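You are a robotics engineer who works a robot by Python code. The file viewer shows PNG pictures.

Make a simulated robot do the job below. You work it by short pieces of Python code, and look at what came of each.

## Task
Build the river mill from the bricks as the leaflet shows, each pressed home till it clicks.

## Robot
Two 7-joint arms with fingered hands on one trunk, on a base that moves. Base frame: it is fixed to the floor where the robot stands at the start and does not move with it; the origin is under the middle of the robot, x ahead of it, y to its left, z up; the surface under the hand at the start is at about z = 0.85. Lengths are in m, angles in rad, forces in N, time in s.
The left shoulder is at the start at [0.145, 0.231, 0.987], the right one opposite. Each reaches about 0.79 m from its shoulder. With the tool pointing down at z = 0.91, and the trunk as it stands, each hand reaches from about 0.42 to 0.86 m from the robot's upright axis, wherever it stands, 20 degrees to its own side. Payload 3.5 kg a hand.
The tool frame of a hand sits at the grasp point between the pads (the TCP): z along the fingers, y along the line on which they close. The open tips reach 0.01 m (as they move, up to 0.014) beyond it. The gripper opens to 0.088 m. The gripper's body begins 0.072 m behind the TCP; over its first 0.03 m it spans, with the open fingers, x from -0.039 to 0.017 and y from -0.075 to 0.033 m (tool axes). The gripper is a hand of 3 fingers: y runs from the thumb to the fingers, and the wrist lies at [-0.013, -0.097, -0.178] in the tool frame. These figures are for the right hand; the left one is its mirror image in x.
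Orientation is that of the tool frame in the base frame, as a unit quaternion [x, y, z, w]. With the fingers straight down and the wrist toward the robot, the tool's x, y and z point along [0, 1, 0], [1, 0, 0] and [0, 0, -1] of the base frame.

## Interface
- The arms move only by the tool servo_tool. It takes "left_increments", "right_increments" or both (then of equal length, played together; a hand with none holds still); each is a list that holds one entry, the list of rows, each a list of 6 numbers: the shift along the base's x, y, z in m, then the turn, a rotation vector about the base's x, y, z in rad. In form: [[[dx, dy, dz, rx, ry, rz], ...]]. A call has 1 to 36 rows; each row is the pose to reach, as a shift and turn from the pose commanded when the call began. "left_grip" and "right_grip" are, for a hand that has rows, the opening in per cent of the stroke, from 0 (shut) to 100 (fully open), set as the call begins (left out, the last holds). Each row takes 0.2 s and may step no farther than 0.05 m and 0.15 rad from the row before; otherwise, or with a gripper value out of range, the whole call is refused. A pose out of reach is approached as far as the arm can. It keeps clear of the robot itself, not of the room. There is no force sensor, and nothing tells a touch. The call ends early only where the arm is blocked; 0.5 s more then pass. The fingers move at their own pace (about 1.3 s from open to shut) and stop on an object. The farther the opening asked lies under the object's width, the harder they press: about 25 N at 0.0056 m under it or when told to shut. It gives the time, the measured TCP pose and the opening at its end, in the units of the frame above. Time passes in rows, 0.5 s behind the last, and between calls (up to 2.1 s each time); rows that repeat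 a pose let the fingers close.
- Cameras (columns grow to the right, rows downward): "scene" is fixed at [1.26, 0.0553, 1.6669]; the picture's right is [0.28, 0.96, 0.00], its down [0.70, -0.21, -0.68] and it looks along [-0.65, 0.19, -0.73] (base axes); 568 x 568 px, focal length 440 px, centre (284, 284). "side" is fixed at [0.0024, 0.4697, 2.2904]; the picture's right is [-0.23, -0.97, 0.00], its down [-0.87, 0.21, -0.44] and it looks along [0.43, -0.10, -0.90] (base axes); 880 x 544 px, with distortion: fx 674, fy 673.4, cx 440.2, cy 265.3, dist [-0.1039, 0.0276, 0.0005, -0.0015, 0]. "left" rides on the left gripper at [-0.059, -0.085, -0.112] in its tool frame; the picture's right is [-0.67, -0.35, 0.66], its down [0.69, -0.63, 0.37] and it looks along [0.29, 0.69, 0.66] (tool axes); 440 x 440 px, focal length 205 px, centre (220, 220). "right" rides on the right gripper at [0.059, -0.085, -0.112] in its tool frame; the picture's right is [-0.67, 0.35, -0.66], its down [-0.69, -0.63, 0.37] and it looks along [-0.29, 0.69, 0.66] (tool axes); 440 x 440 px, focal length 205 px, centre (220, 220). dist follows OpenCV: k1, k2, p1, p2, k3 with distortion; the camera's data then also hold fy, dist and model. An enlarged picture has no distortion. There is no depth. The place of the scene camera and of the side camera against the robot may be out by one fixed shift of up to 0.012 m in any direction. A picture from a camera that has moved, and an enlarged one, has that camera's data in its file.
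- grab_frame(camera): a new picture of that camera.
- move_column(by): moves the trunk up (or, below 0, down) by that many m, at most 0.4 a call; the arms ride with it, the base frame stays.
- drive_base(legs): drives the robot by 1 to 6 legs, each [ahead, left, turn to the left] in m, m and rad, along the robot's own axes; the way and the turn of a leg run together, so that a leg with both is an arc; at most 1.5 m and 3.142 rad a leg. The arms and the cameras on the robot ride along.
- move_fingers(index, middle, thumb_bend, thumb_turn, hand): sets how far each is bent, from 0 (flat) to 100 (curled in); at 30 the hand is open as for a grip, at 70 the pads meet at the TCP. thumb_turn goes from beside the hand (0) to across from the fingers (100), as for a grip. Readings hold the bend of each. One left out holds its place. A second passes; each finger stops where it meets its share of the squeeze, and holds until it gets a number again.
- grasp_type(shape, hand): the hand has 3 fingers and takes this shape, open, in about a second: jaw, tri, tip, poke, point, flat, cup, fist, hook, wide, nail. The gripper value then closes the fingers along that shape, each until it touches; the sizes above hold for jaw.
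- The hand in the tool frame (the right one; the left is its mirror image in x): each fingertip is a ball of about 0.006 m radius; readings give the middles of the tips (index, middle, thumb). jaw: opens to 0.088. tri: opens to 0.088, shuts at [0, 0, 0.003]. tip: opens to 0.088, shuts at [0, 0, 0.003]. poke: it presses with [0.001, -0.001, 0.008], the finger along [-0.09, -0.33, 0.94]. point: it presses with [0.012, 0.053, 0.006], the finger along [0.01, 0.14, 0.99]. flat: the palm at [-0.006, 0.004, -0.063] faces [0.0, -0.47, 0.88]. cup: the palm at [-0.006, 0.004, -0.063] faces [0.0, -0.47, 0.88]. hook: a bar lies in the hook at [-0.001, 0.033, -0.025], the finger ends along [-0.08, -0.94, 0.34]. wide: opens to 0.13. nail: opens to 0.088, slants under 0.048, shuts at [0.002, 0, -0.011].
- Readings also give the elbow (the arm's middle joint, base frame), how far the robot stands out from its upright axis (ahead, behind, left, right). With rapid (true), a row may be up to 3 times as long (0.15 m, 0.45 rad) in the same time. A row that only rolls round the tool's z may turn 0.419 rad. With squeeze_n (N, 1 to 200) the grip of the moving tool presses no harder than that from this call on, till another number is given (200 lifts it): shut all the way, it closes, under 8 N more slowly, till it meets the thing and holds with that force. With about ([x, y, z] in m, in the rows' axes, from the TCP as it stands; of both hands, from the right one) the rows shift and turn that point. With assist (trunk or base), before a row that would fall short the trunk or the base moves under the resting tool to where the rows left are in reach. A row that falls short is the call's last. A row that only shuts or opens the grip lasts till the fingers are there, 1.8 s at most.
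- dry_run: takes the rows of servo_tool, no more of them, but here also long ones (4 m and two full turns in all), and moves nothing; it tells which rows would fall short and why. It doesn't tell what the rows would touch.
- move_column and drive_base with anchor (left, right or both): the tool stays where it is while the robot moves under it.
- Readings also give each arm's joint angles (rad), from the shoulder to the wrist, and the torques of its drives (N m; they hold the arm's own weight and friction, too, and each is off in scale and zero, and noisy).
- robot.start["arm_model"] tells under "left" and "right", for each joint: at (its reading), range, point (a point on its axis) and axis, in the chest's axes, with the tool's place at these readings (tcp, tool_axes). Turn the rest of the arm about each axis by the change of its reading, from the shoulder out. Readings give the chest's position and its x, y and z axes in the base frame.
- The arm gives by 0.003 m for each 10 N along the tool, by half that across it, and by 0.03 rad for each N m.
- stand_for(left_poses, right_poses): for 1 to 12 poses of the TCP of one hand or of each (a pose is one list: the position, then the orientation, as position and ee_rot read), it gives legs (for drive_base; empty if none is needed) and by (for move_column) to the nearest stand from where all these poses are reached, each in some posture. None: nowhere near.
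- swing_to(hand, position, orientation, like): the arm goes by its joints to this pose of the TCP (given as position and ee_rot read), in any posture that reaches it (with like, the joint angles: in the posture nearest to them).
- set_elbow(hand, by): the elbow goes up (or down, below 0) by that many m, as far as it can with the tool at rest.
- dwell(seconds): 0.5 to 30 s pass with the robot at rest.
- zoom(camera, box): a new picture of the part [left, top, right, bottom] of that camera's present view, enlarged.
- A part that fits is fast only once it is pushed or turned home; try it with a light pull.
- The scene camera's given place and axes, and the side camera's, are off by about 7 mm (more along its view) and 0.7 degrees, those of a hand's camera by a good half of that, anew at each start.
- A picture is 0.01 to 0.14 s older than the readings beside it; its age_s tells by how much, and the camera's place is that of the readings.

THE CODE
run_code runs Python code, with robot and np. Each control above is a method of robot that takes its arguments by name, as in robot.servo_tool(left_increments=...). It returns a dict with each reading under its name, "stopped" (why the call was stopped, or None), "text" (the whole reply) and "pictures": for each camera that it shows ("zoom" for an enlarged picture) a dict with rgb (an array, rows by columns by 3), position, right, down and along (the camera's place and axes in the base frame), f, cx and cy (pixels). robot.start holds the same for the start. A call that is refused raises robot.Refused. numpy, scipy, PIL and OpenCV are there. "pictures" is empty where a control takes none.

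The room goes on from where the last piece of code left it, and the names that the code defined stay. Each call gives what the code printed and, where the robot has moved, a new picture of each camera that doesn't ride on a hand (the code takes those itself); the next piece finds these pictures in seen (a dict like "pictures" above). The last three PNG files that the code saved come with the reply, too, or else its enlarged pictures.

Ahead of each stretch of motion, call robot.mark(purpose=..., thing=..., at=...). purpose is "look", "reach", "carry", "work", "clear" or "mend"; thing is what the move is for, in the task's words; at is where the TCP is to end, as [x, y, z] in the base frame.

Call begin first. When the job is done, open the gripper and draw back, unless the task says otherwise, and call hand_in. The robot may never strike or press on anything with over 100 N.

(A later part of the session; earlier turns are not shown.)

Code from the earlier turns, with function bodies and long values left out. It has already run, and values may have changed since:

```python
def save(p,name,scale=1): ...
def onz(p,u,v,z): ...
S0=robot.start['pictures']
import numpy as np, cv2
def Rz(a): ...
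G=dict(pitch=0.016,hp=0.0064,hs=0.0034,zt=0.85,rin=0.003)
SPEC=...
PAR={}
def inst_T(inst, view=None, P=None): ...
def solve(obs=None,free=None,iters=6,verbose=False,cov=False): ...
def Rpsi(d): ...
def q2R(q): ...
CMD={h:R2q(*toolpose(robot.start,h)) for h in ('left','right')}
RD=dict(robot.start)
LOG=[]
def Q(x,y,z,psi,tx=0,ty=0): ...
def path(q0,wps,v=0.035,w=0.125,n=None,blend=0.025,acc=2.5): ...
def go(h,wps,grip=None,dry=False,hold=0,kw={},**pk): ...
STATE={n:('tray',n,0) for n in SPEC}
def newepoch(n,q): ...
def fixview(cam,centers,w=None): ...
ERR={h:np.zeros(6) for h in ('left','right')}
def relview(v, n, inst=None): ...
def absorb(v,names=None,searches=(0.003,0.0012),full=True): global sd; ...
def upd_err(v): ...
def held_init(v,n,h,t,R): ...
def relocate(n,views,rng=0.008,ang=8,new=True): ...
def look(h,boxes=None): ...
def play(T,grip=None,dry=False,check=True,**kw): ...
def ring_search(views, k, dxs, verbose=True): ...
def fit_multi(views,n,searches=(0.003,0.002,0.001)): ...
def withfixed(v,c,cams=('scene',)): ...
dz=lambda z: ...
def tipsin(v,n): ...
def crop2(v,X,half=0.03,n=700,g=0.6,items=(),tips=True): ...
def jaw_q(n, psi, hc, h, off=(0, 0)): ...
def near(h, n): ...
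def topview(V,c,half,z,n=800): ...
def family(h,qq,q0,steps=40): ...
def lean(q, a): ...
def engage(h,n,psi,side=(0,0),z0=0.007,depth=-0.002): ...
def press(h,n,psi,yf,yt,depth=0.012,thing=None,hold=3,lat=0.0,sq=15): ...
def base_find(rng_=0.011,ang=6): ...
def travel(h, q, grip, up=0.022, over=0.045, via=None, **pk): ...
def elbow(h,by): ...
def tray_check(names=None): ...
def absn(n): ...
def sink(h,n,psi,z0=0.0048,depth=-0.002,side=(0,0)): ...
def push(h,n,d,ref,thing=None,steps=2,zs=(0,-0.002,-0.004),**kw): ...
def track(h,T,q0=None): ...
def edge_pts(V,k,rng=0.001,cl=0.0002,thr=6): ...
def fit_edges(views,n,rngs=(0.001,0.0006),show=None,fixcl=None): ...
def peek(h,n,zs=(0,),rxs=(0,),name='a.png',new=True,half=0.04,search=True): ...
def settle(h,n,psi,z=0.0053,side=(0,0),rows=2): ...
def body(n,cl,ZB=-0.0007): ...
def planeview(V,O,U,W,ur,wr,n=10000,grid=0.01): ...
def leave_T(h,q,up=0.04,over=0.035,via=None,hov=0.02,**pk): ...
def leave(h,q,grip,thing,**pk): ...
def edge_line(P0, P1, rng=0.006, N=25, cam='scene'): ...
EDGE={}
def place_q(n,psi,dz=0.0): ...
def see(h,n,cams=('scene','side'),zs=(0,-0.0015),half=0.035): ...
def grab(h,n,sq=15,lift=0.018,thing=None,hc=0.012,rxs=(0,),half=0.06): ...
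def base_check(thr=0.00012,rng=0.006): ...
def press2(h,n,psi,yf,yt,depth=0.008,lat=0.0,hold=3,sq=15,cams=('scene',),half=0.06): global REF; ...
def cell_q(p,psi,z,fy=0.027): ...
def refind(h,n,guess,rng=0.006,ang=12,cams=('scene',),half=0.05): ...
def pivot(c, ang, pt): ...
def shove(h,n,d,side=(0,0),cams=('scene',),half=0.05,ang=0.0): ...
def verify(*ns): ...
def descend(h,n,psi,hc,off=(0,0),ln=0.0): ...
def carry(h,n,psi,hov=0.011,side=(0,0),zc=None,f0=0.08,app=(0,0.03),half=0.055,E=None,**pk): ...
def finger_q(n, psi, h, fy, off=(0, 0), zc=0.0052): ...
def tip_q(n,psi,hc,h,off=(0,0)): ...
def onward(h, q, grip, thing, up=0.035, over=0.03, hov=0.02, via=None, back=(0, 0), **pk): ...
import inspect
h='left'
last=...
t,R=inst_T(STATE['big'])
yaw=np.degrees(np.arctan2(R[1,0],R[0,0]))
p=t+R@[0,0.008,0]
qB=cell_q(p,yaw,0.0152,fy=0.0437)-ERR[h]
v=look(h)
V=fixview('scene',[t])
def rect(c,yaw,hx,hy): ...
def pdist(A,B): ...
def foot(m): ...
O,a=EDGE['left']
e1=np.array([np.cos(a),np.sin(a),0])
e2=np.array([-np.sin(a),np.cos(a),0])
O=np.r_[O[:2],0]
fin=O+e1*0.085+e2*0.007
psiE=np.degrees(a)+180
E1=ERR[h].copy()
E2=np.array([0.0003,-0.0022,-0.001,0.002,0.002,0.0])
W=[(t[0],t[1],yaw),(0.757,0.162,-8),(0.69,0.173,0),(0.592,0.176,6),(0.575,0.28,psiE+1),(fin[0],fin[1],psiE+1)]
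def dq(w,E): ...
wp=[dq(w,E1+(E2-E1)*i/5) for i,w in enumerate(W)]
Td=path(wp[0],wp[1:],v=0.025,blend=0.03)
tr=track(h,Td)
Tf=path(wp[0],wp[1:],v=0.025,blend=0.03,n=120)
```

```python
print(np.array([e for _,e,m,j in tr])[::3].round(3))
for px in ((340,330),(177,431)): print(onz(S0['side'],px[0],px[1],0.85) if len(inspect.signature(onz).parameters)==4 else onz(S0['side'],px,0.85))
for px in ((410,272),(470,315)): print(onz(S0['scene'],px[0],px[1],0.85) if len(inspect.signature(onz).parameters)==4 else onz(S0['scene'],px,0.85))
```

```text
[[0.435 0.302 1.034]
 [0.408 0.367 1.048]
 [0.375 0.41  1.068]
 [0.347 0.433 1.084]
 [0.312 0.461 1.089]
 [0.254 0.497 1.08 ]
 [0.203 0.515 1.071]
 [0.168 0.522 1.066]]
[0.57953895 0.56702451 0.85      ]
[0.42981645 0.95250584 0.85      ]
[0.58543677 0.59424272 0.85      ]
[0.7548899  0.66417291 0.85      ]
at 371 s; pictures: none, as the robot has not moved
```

```python
robot.mark(purpose='carry',thing='brown 4x4 plate',at=[float(x) for x in wp[-1][:3]])
play({h:np.vstack([wp[0]+dz(0.001),wp[0],Td])}); print(RD['left_elbow'])
v=refind(h,'big',[fin[0],fin[1]-0.001,np.radians(psiE)],rng=0.007,ang=14,half=0.06)
t,R=inst_T(STATE['big']); print('inside',((t-O)@e2*1e3).round(1),'yaw',np.degrees(np.arctan2(R[1,0],R[0,0]))-psiE)
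```

```text
left t 377.6 pos [0.5344 0.4431 0.8736] psi 11.4 err mm [ 0.8 -1.1 -1.1] mrad [ 2. -1. -2.] gap 0.076 tips [[-5.2, 43.6, 3.6], [9.7, 43.7, 3.0], [0.7, -45.4, 1.8]]
[0.1627, 0.5207, 1.0648]
[('red2', 2, 0.6)] dv [ 0.4  0.5 -0.4  0.4  0.3  1.1]
err [ 1.  -2.8 -0.7  3.6 -0.5 -1.5]
Traceback (most recent call last):
  File "code248", line 4, in <module>
    v=refind(h,'big',[fin[0],fin[1]-0.001,np.radians(psiE)],rng=0.007,ang=14,half=0.06)
  File "code196", line 9, in refind
    v=look(h); absorb(v,absn(n),full=False); print('err',(upd_err(v)*1e3).round(1)); k=newepoch(n,np.array(guess)); vv=[v]+[fixview(cm,[inst_T(k)[0]]) for cm in cams]; relocate(n,vv,rng,ang,new=False)
                                                                                                                                                                        ~~~~~~~~^^^^^^^^^^^^^^^^^^^^^^^^
  File "code25", line 6, in relocate
    ob=[o for V in views for o in [detect(V,k,s)] if o]; solve(ob,free=lambda kk:kk==k)
                                                         ~~~~~^^^^^^^^^^^^^^^^^^^^^^^^^
  File "code10", line 62, in solve
    if np.abs(dx).max()<3e-6: break
       ~~~~~~~~~~~~~~^^
ValueError: zero-size array to reduction operation maximum which has no identity
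at 378 s; pictures: scene, side, 2409_zoom.png, 2410_zoom.png, 2411_zoom.png
```

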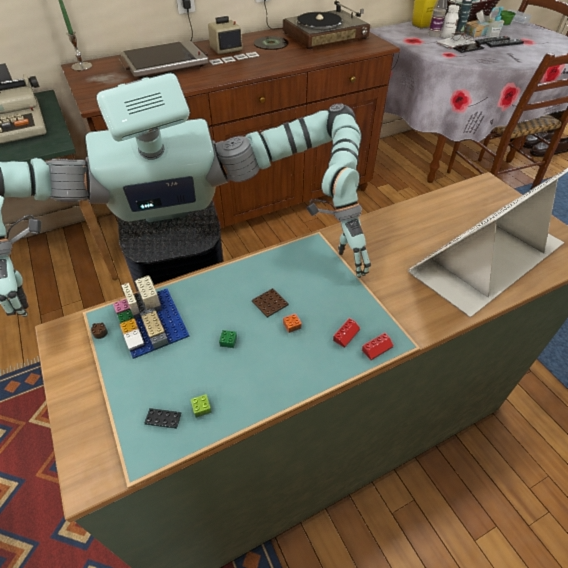

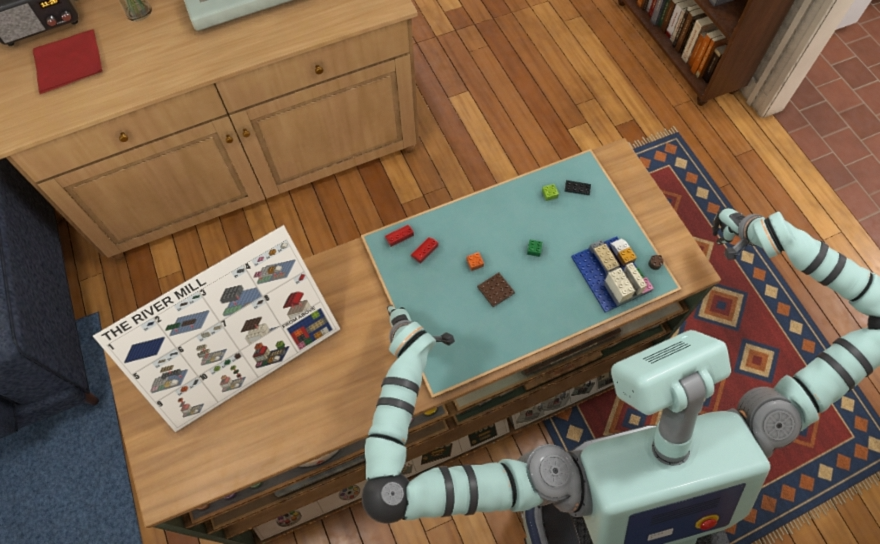

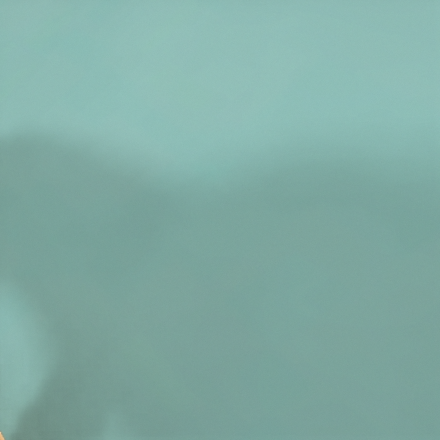

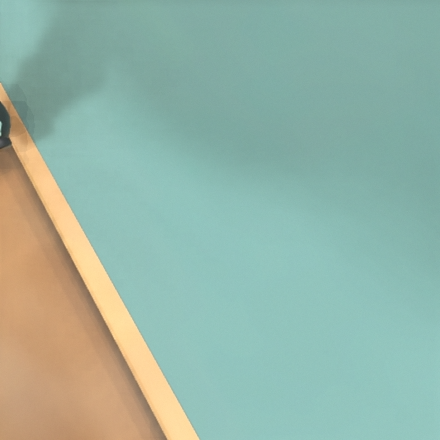

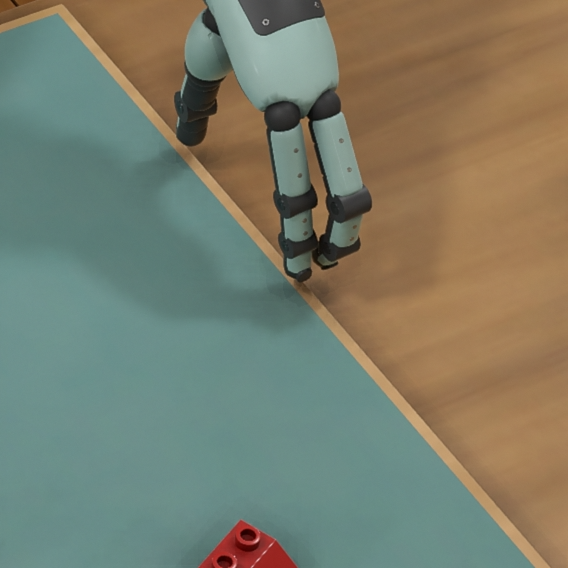

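```python
p0=onz(S0['scene'],270,301,G['zt']+0.008); print(p0)
V=fixview('scene',[p0]); V2=fixview('side',[p0])
k=newepoch('big',np.array([p0[0],p0[1],np.radians(25)]))
save(topview(V,p0,0.09,G['zt']+0.0098),'a.png')
```

```text
[0.59188883 0.2162412  0.86571682]
at 378 s; pictures: a.png
```

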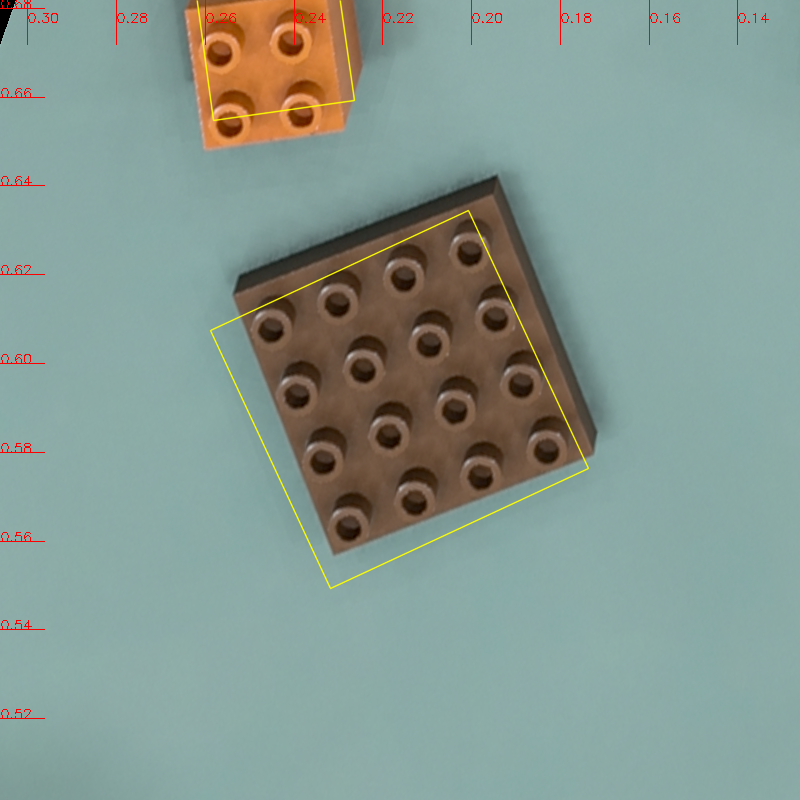

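```python
PAR[STATE['big']][:]=[0.5945,0.2143,np.radians(21.3)]; relocate('big',[V,V2],0.003,3,new=False)
t,R=inst_T(STATE['big']); yaw=np.degrees(np.arctan2(R[1,0],R[0,0]))
def fence_q(c,th,gap,z=0.0105):
    # middle finger and thumb against the plate's right side
    ps=th-11.5; m=np.r_[c[:2],G['zt']+z]+Rz(np.radians(th))@[0,-0.038-gap,0]
    return Q(*(m-Rpsi(ps)@[0.0046,0,0]),ps)
E1=np.array([0.0,-0.0018,-0.0009,0.002,0,0]); E2=np.array([0.001,-0.0026,-0.0008,0.003,0,-0.001])
q0=fence_q(t,yaw,0.005)-E1
# arc from the plate's heading to the edge's
pts=[];c=t.copy(); th=yaw
while (c-O)@e2>0.0075:
    s=np.linalg.norm(c-t); th=psiE+(yaw-psiE)*max(0,1-s/0.14); c=c+Rz(np.radians(th))@[0,0.001,0]; pts.append((c.copy(),th))
print(pts[-1],len(pts))
wp=[fence_q(*pts[i],0)-(E1+(E2-E1)*i/len(pts)) for i in list(range(30,len(pts)-15,30))+[len(pts)-1]]
c0=CMD[h].copy(); Ta=path(c0,[c0+dz(0.022),q0+dz(0.03),q0+dz(0.012)],blend=0.015)
Tb=np.vstack([q0+dz(0.003),q0,path(q0,wp,v=0.022,blend=0.02,acc=3)]); tr=track(h,np.vstack([Ta,Tb]))
print(len(Ta),len(Tb),'elbow min %.2f'%min(e[2] for _,e,m,j in tr),'margin %.2f'%min(m for _,e,m,j in tr))
robot.mark(purpose='mend',thing='brown 4x4 plate',at=[float(x) for x in q0[:3]])
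play({h:Ta},{h:38}); v=near(h,'big')
```

```text
big coarse [ 1.4359e+00 -6.0000e-04  0.0000e+00  0.0000e+00] [('scene', 16, np.float64(0.2)), ('side', 16, np.float64(0.1))] [0.594  0.2142 0.3704]
(array([0.53885283, 0.43804579, 0.85771682]), np.float64(10.585482538310885)) 231
12 16 elbow min 1.06 margin 0.40
left t 381.0 pos [0.6107 0.1693 0.8798] psi 9.7 err mm [ 0.4 -2.1 -1.3] mrad [ 6. -1. -1.] gap 0.0315 tips [[-4.8, 23.8, 3.9], [9.3, 22.8, 2.4], [0.1, -22.9, 3.2]]
[('lime', 4, 0.3), ('green', 4, 0.1)] dv [-1.2  0.1 -0.4 -0.5  0.   0.4]
err [ 0.3 -2.5 -0.8  6.3 -1.2 -0.3]
big coarse [0.913 0.    0.    0.   ] [('left', 8, np.float64(1.3)), ('scene', 10, np.float64(1.0))] [0.5941 0.2142 0.3701]
moved [ 0.1  0.1 -0.3]
tips in part frame [[21.4, -57.7, 18.7], [23.2, -43.7, 20.3], [-23.4, -43.6, 19.3]] part z over mat 0.0
at 381 s; pictures: scene, side, a.png
```

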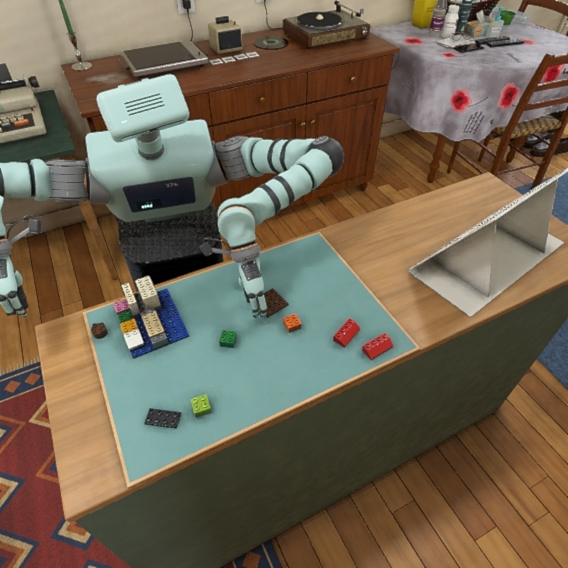

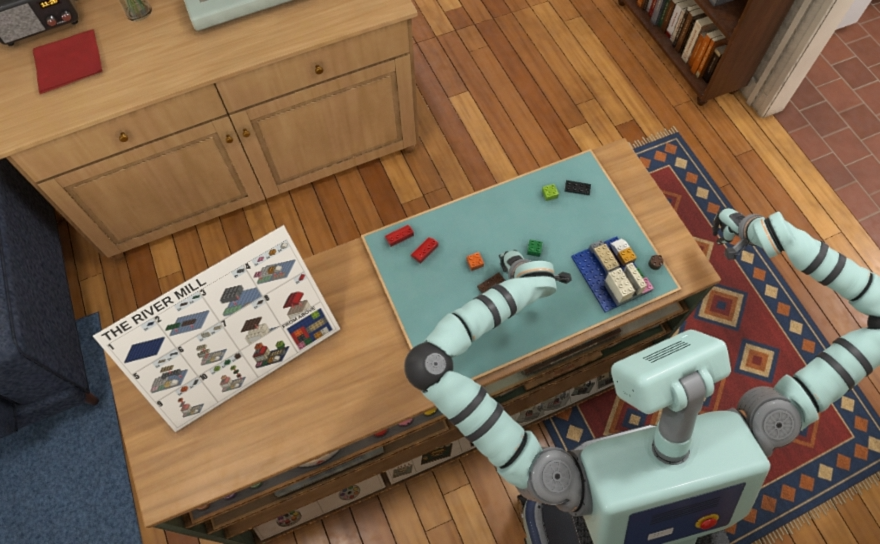

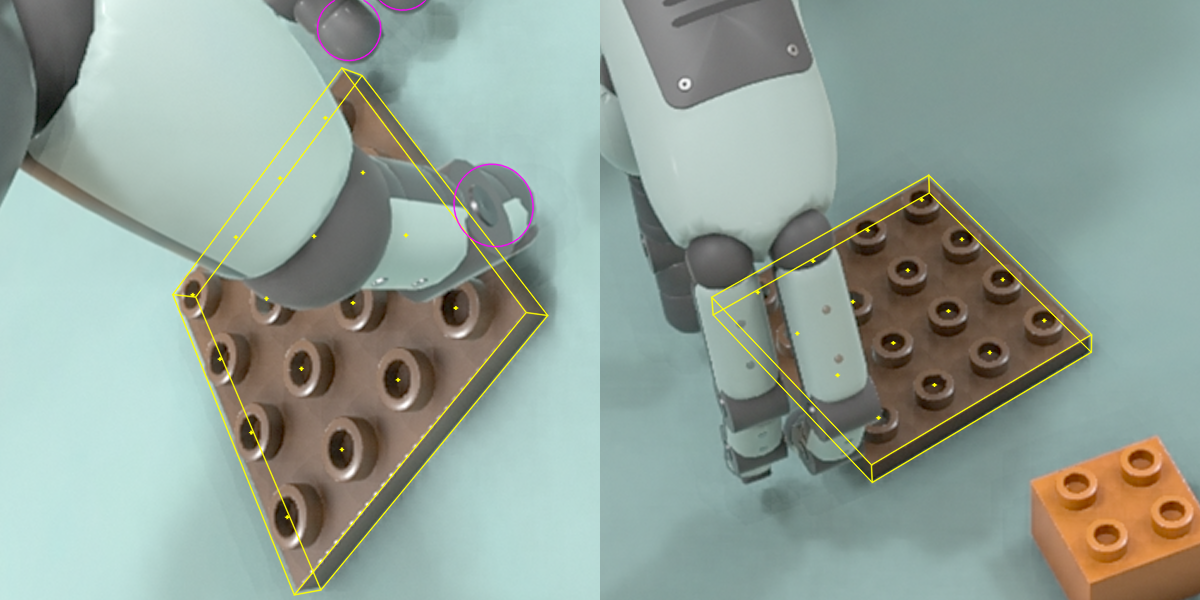

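```python
Ta=np.vstack([q0+dz(0.003),q0,path(q0,wp[:4],v=0.022,blend=0.02,acc=2.5)])
robot.mark(purpose='carry',thing='brown 4x4 plate',at=[float(x) for x in wp[-1][:3]])
play({h:Ta})
c,th=pts[120]; v=refind(h,'big',[c[0],c[1],np.radians(th)],rng=0.007,ang=10,half=0.06); print(c,th)
```

```text
left t 383.6 pos [0.5674 0.2884 0.8684] psi 1.0 err mm [ 0.6 -2.  -0.7] mrad [ 3. -6.  6.] gap 0.0327 tips [[-4.8, 23.8, 3.9], [9.3, 22.8, 2.4], [-0.9, -23.5, 3.2]]
[('orange', 4, 0.4), ('green', 2, 0.1)] dv [-0.5  0.4 -0.8 -1.2  0.7  1.1]
err [-0.2 -2.3 -1.   3.3 -1.9  6.5]
big coarse [ 8.269e-01 -9.000e-04  6.000e-04  0.000e+00] [('left', 7, np.float64(1.3)), ('scene', 10, np.float64(1.0))] [0.5585 0.3304 0.2184]
tips in part frame [[21.1, -52.5, 6.5], [23.0, -38.5, 8.0], [-24.4, -39.3, 7.1]] part z over mat 0.0
[0.55931156 0.32996703 0.85771682] 12.114476140067719
at 384 s; pictures: scene, side, a.png
```

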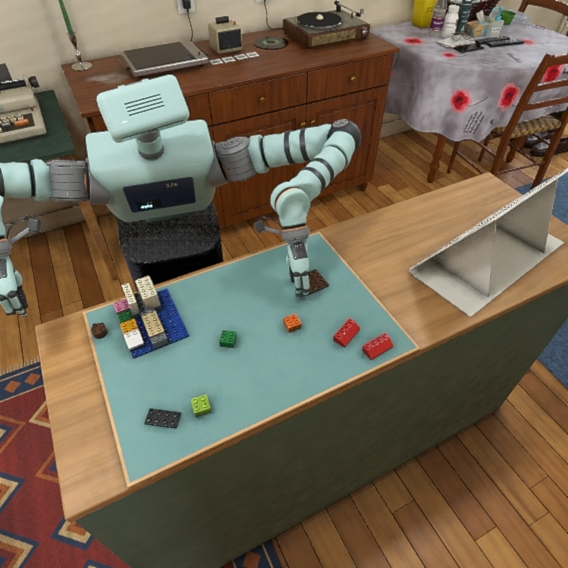

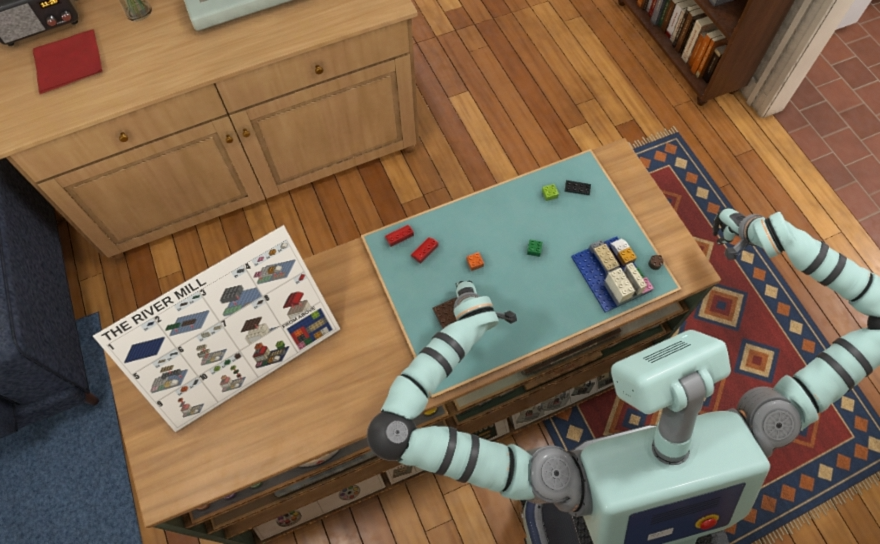

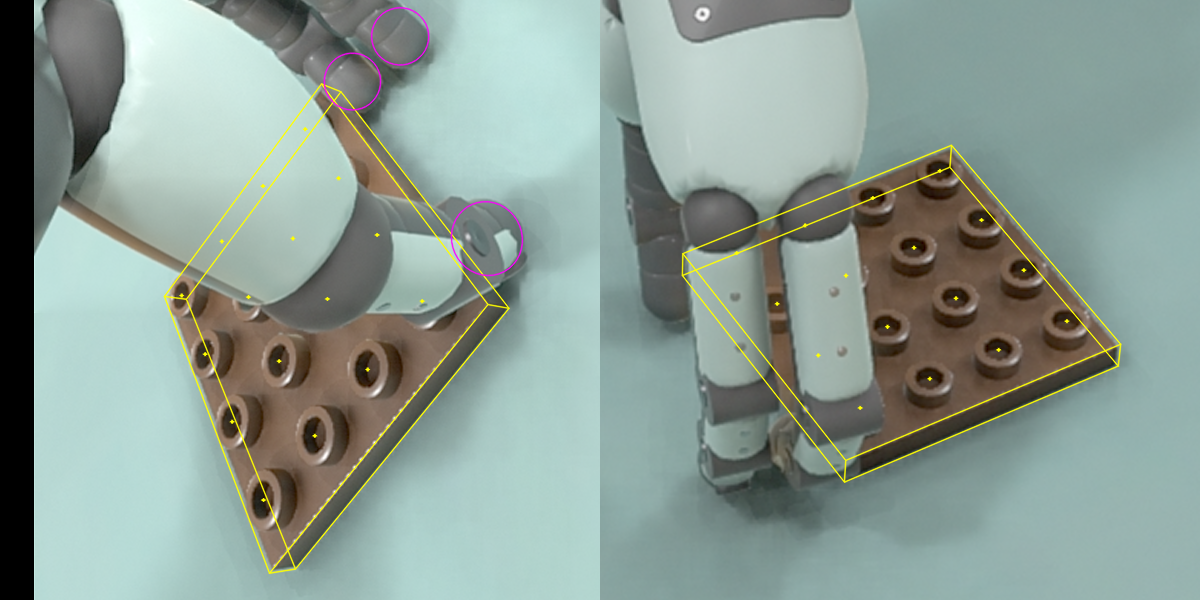

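```python
O2,a2=edge_line([0.63,0.456],[0.46,0.424]); print('diff',(O2-O)@e2*1e3,a2-a, (O2+np.array([np.cos(a2),np.sin(a2),0])*0.09-O)@e2*1e3)
```

```text
edge [0.6289 0.4618 0.857 ] angle -2.9555 n 25 res 0.0
diff -0.14792153978800232 0.001306653943112135 -0.03032271837153171
at 384 s; pictures: 2436_zoom.png, 2437_zoom.png, 2438_zoom.png
```

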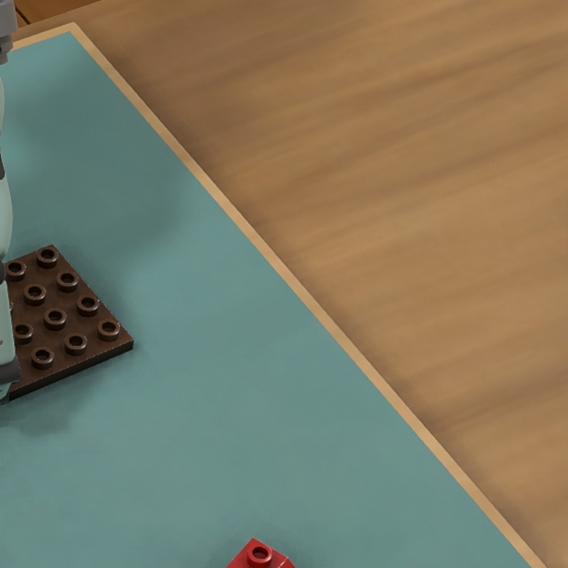

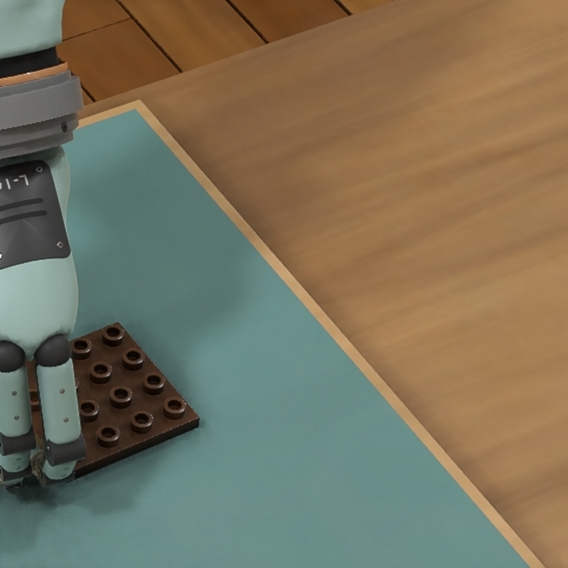

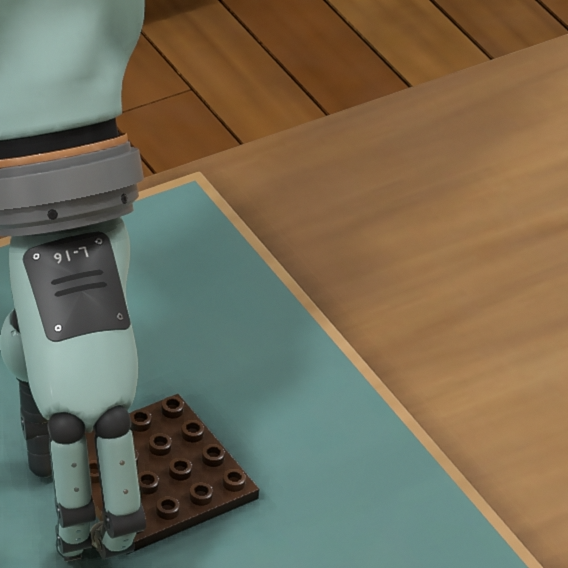

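```python
Tb=path(CMD[h],wp[4:],v=0.022,blend=0.02,acc=3); play({h:Tb})
c,th=pts[-1]; v=refind(h,'big',[c[0],c[1],np.radians(th)],rng=0.007,ang=10,half=0.06)
t,R=inst_T(STATE['big']); print('inside',((t-O)@e2*1e3).round(1),'yaw',np.degrees(np.arctan2(R[1,0],R[0,0]))-psiE)
```

```text
left t 385.9 pos [0.5444 0.3974 0.8673] psi -0.8 err mm [-0.4 -1.3 -1.7] mrad [-3. -6.  1.] gap 0.0345 tips [[-4.8, 23.8, 3.9], [9.3, 22.8, 2.4], [1.2, -23.7, 1.9]]
[('orange', 4, 0.2)] dv [ 0.   0.  -0.1 -0.   0.  -0.2]
err [-0.1 -1.4 -1.1 -0.2 -4.4  3. ]
big coarse [ 0.7256  0.0012  0.0027 -0.0175] [('left', 6, np.float64(0.7)), ('scene', 8, np.float64(0.8))] [0.5397 0.4408 0.1642]
tips in part frame [[20.4, -52.7, 6.4], [21.9, -38.6, 7.9], [-25.3, -38.4, 8.2]] part z over mat 0.0
inside 4.1 yaw -1.180230257264654
at 386 s; pictures: scene, side, a.png
```

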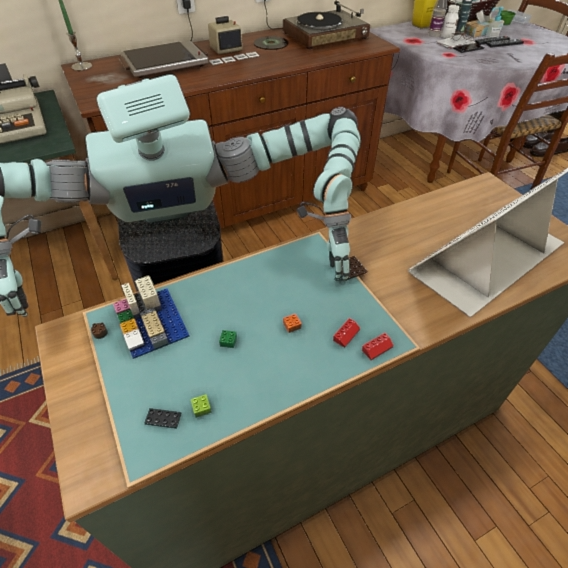

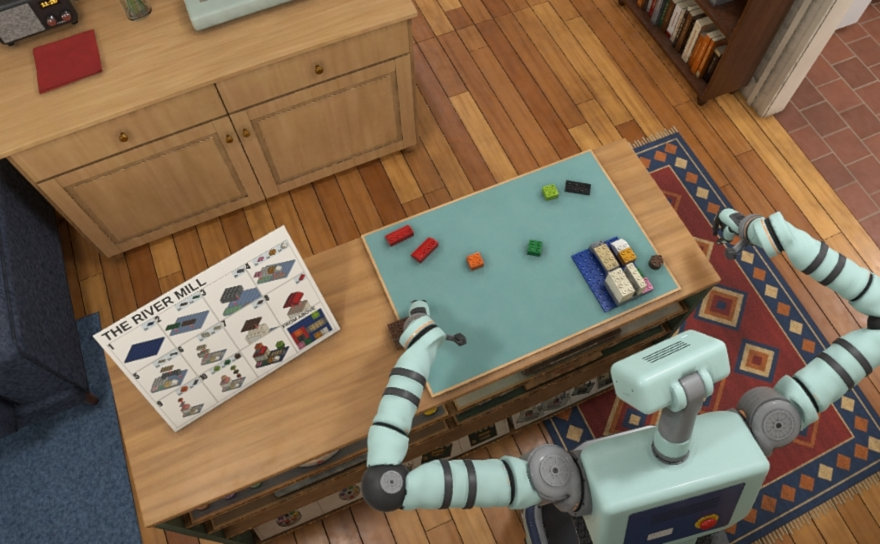

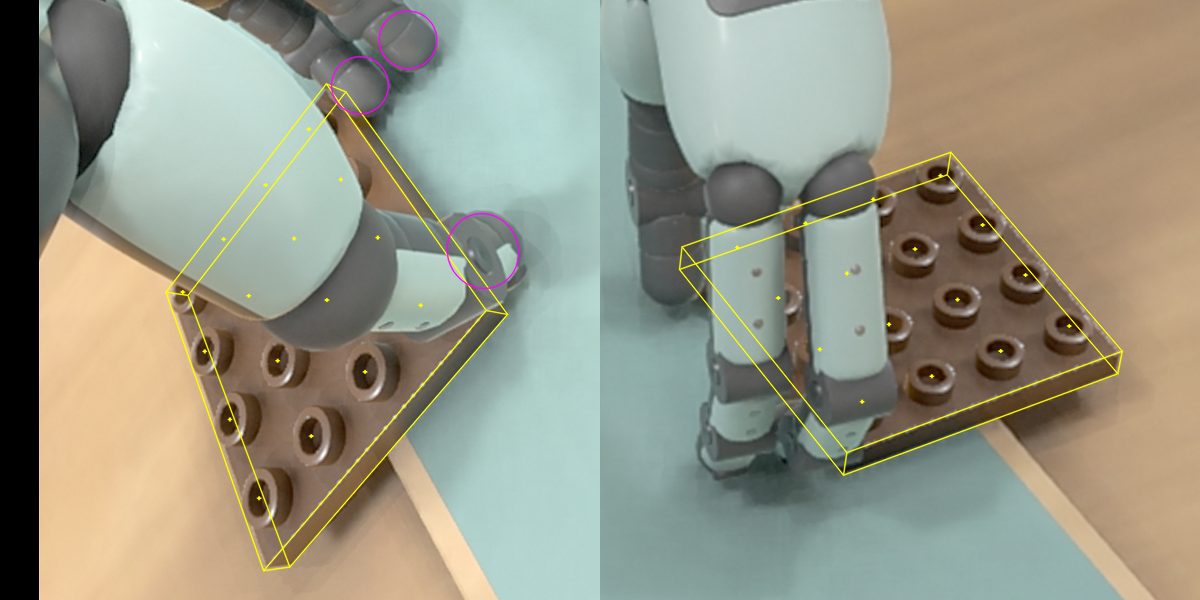

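```python
OFF=(0,0.0168); q=jaw_q('big',10,0.0016,h,OFF)-ERR[h]; c0=CMD[h].copy(); bk=np.r_[R@[0,-0.002,0],0,0,0]
robot.mark(purpose='reach',thing='brown 4x4 plate',at=[float(x) for x in q[:3]])
c1=c0+bk+dz(0.016); T=path(c1,[c1+(q+dz(0.022)-c1)*0.2+dz(0.003),q+dz(0.024),q+dz(0.014)],v=0.02,blend=0.01,acc=1.5)
play({h:np.array([c0+bk+dz(0.004),c1])}); play({h:T},{h:86})
v=near(h,'big')
```

```text
left t 386.7 pos [0.5447 0.3958 0.8839] psi -0.8 err mm [-0.4 -0.9 -1.1] mrad [-1. -4.  1.] gap 0.032 tips [[-4.8, 23.8, 3.9], [9.3, 22.8, 2.4], [0.3, -23.8, 2.3]]
left t 388.4 pos [0.5373 0.4577 0.8789] psi 9.4 err mm [ 0.1 -0.1  0.5] mrad [4. 0. 3.] gap 0.0779 tips [[-4.7, 44.1, 4.1], [8.7, 42.9, 3.1], [0.0, -45.3, 3.2]]
[('red2', 3, 0.7)] dv [-0.6  0.4 -0.1 -0.1  0.2 -0. ]
err [ 0.3 -0.9 -0.6  5.1  0.7  4.2]
big coarse [1.3234e+00 0.0000e+00 3.0000e-04 0.0000e+00] [('left', 15, np.float64(0.5)), ('scene', 14, np.float64(0.5))] [0.5396 0.441  0.1606]
moved [-0.1  0.2 -3.6]
tips in part frame [[44.6, 11.5, 15.7], [43.4, 24.9, 16.8], [-44.8, 15.8, 17.0]] part z over mat 0.0
at 388 s; pictures: scene, side, a.png
```

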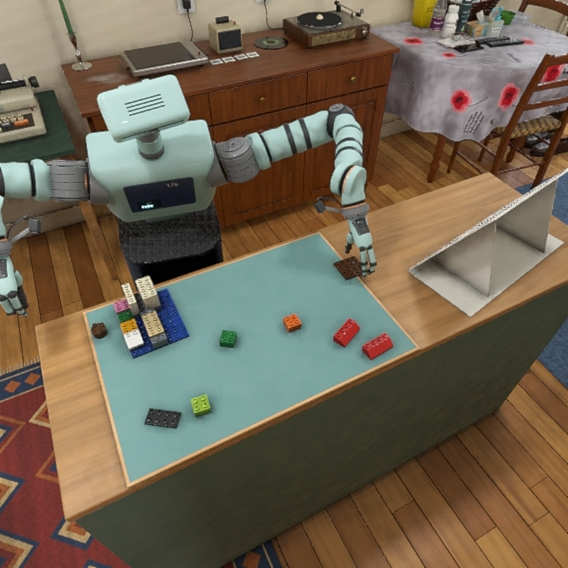

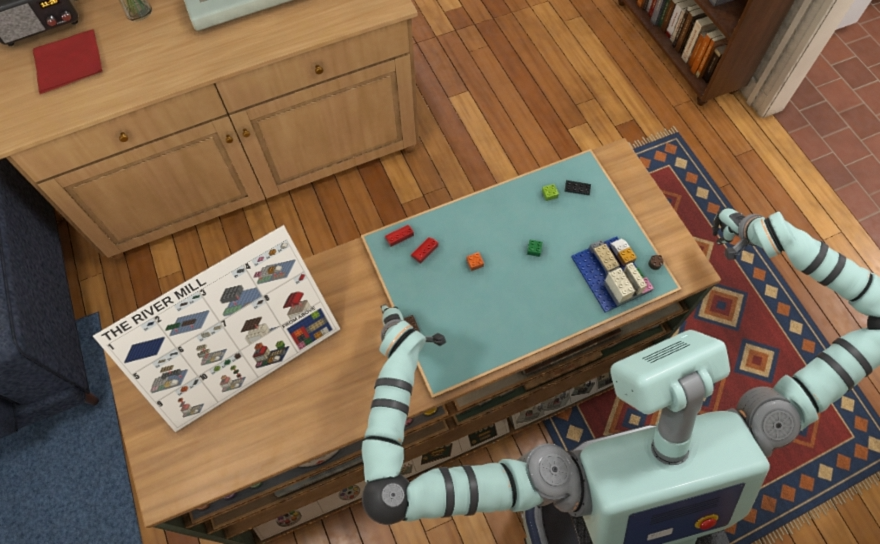

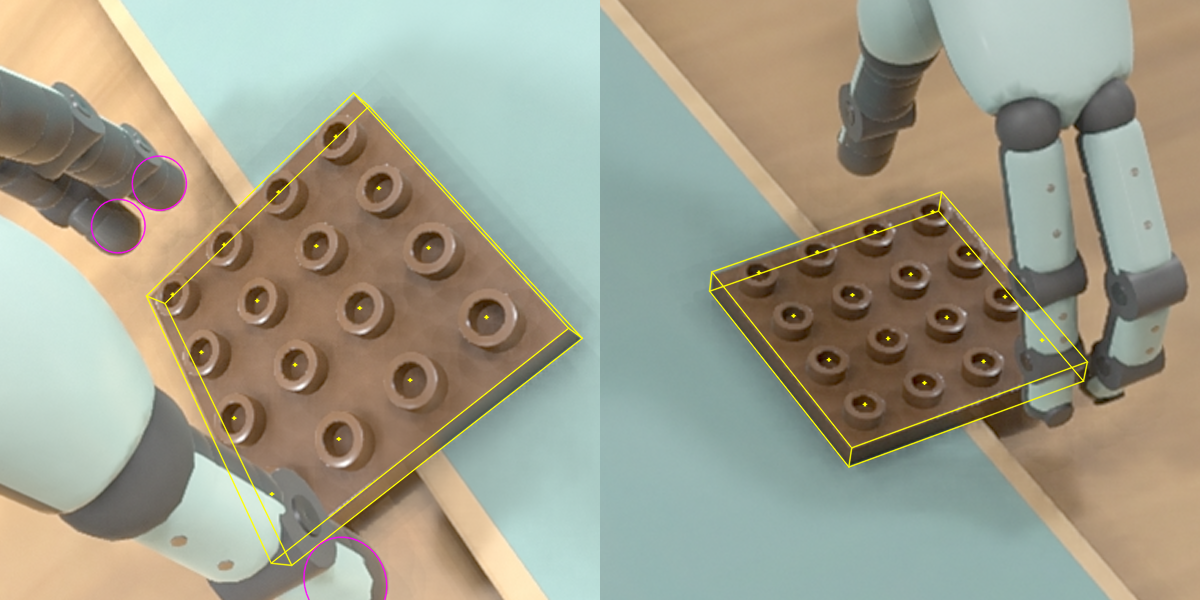

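```python
n='big'; descend(h,n,10,0.0019,OFF)
v=look(h); absorb(v,[m for m in STATE if STATE[m][0] not in('hand','free')],full=False); print('err',(upd_err(v)*1e3).round(1)); tipsin(v,n)
t,R=inst_T(STATE[n]); V=fixview('scene',[t]); save(np.hstack([crop2(v,t+[0,0,0.005],0.06,600,items=[STATE[n]]),crop2(V,t+[0,0.01,0.005],0.06,600,items=[STATE[n]])]),'a.png')
```

```text
left t 390.1 pos [0.5371 0.4565 0.8631] psi 8.9 err mm [ 0.4 -1.  -1.1] mrad [ 7. -3. -1.] gap 0.0778 tips [[-4.7, 44.1, 4.1], [8.7, 42.9, 3.1], [0.0, -45.3, 3.2]]
[('big', 14, 0.2), ('red2', 3, 0.5)] dv [-1.4  1.2 -1.3  0.4  1.9  0.7]
err [ 0.9 -1.5 -1.1  7.8 -5.2 -0.2]
tips in part frame [[44.6, 10.3, 1.6], [43.5, 23.7, 2.6], [-44.8, 15.3, 2.0]] part z over mat 0.0
at 390 s; pictures: scene, side, a.png
```

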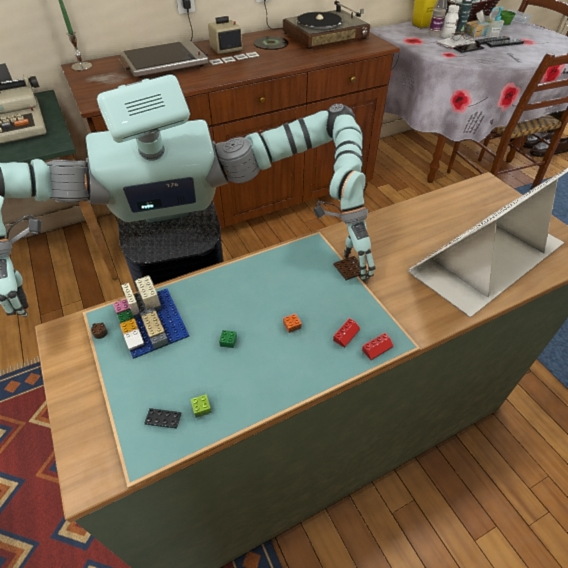

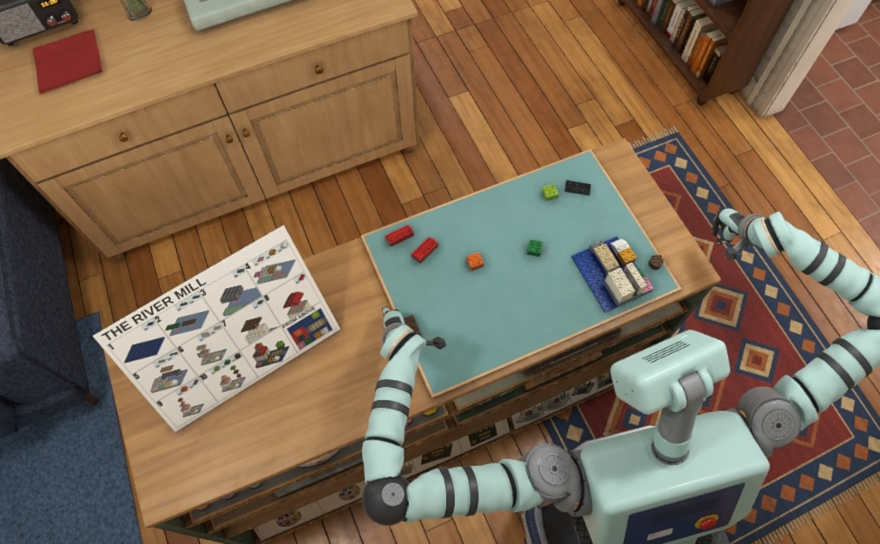

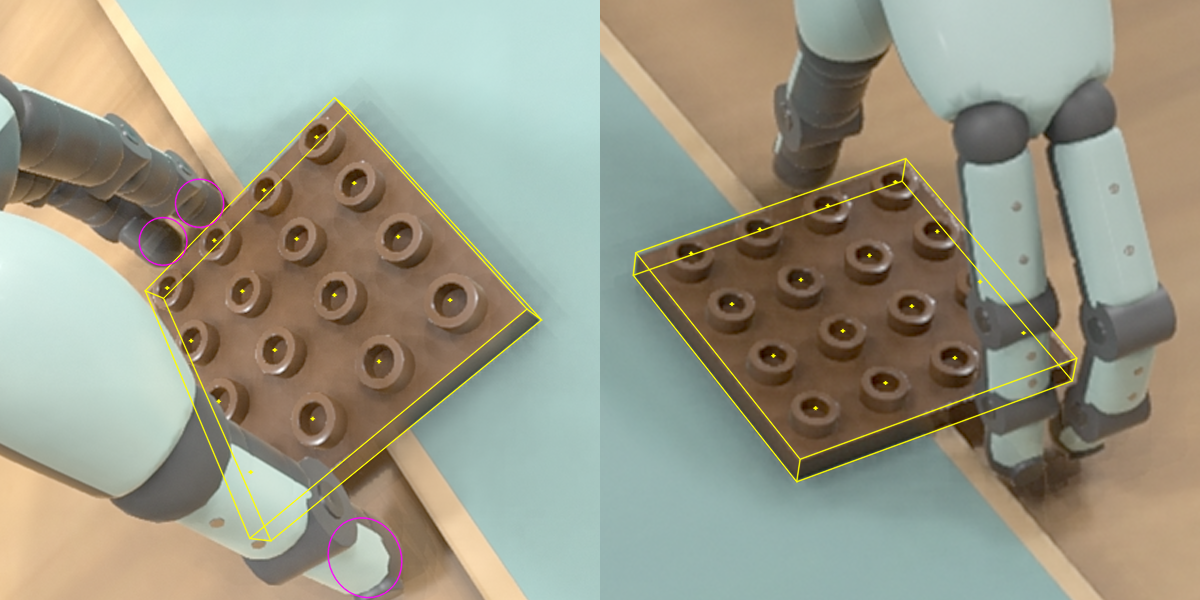

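```python
q=CMD[h].copy(); go(h,[q],grip=0,n=1,kw=dict(squeeze_n=8))
v=look(h); absorb(v,absn(n),full=False); t,R=relview(v,n); held_init(v,n,h,t,R)
v=peek(h,n,zs=(0,0.002),new=False,half=0.06)
```

```text
left t 391.4 pos [0.5371 0.4566 0.8631] psi 8.9 err mm [ 0.4 -0.9 -1.1] mrad [ 7. -3. -1.] gap 0.0655 tips [[-4.8, 32.0, 3.9], [9.1, 34.8, 3.9], [-0.2, -43.3, 2.6]]
Traceback (most recent call last):
  File "code256", line 3, in <module>
    v=look(h); absorb(v,absn(n),full=False); t,R=relview(v,n); held_init(v,n,h,t,R)
               ~~~~~~^^^^^^^^^^^^^^^^^^^^^^
  File "code21", line 26, in absorb
    solve(new,free=lambda k:k==('dv',v['id']))
    ~~~~~^^^^^^^^^^^^^^^^^^^^^^^^^^^^^^^^^^^^^
  File "code10", line 62, in solve
    if np.abs(dx).max()<3e-6: break
       ~~~~~~~~~~~~~~^^
ValueError: zero-size array to reduction operation maximum which has no identity
at 391 s; pictures: scene, side, 2475_zoom.png, 2476_zoom.png, 2477_zoom.png
```

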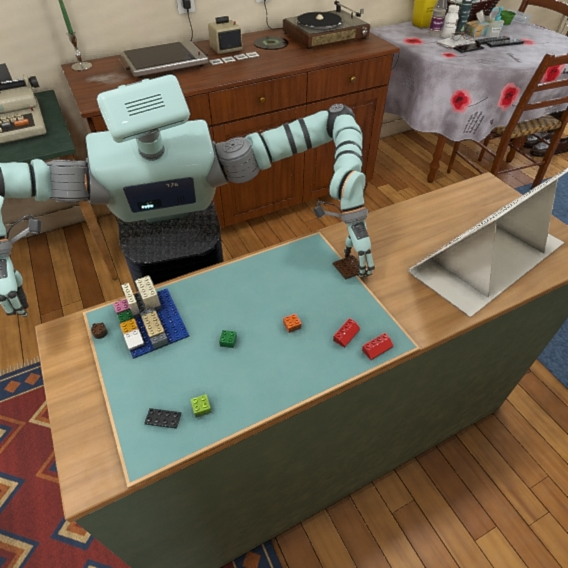

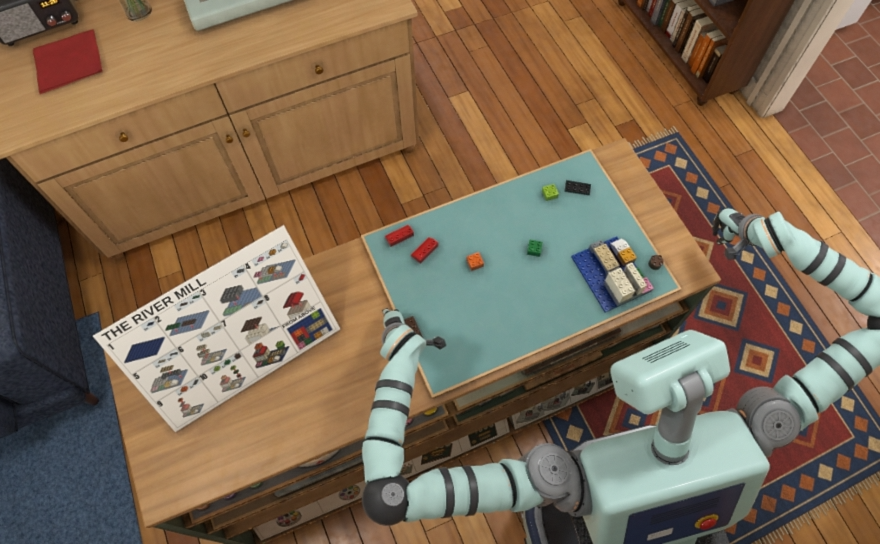

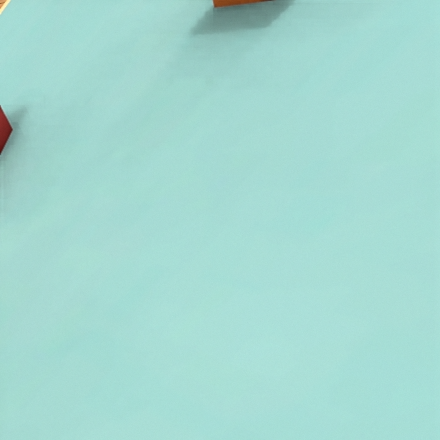

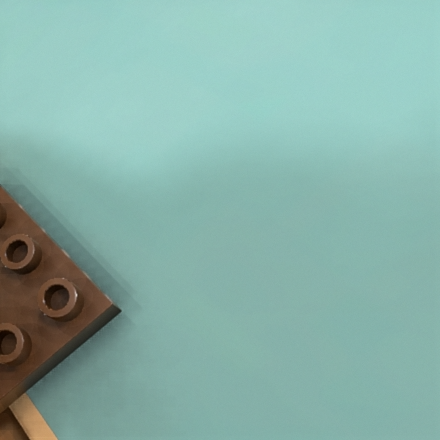

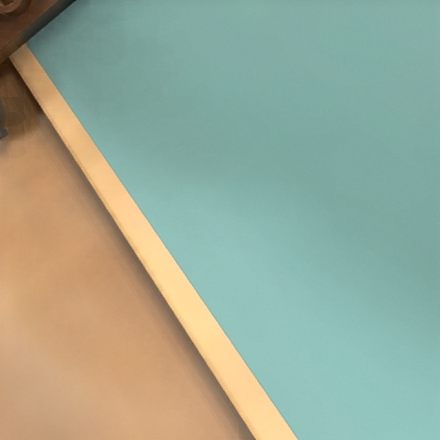

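```python
_solve0=solve
def solve(obs,*a,**k):
    if len(obs)==0: return None
    return _solve0(obs,*a,**k)
V=fixview('scene',[t]); V2=fixview('side',[t])
relocate(n,[v,V],0.009,14)
t,R=inst_T(STATE[n]); tipsin(v,n); save(np.hstack([crop2(v,t+[0,0,0.005],0.06,600,items=[STATE[n]]),crop2(V,t+[0,0.01,0.005],0.06,600,items=[STATE[n]])]),'a.png')
```

```text
big coarse [ 6.32e-01 -3.60e-03 -3.00e-04  1.75e-02] [('scene', 14, np.float64(0.2))] [0.536  0.4402 0.1813]
tips in part frame [[37.7, 8.1, 3.2], [40.9, 21.9, 3.2], [-37.4, 14.6, 3.9]] part z over mat 0.0
at 391 s; pictures: a.png
```

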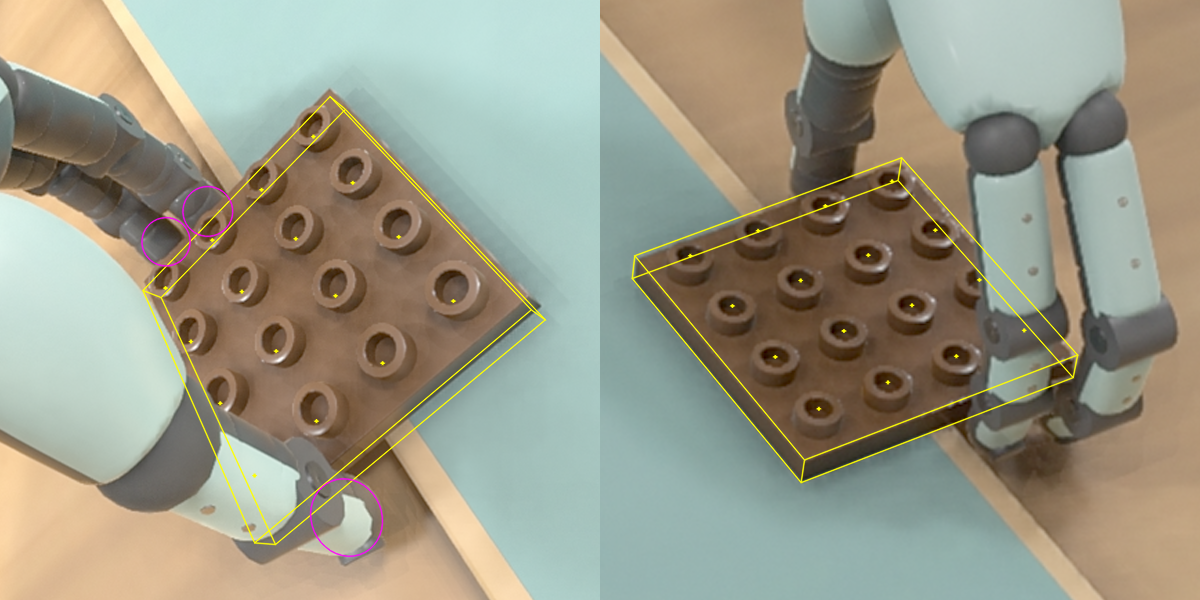

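```python
DV0=PAR[('dv',514)].copy()
def peek_nr(h,n,dv,zs=(0,),rxs=(0,),half=0.06,new=False):
    # as peek, where no reference bricks are in view
    v=look(h); PAR[('dv',v['id'])][:]=dv
    if new or STATE[n][0]!='hand':
        t,R=relview(v,n); held_init(v,n,h,t,R)
    k=STATE[n]; vv=withfixed(v,inst_T(k,v)[0]); v['vv']=vv
    ring_search([v],k,[np.array([0,0,z,rx,0,0]) for z in zs for rx in rxs]); fit_multi([v],n)
    tipsin(v,n); t,R=inst_T(k,v); print('part at',t.round(4),'z axis',R[:,2].round(3)); c=t+[0,0,0.006]
    save(np.hstack([crop2(v,c,half,600,items=[k]),crop2(vv[1],c,half,600,items=[k])]),'a.png'); return v
v=peek_nr(h,n,DV0,zs=(0,-0.002))
```

```text
search [0.6644 0.     0.     0.    ] [0 0 0 0 0 0]
big in hand [('left', 15, 1.3)] t [-15.27  -4.03   5.42] rot deg [-0.22  0.06 -0.02] sd [0.05 0.1  0.13] [0.12 0.12 0.06]
tips in part frame [[36.3, 9.6, 1.6], [39.4, 23.4, 1.6], [-38.9, 16.1, 2.7]] part z over mat -0.0
part at [0.5361 0.4404 0.8577] z axis [-0.004 -0.002  1.   ]
at 391 s; pictures: a.png
```

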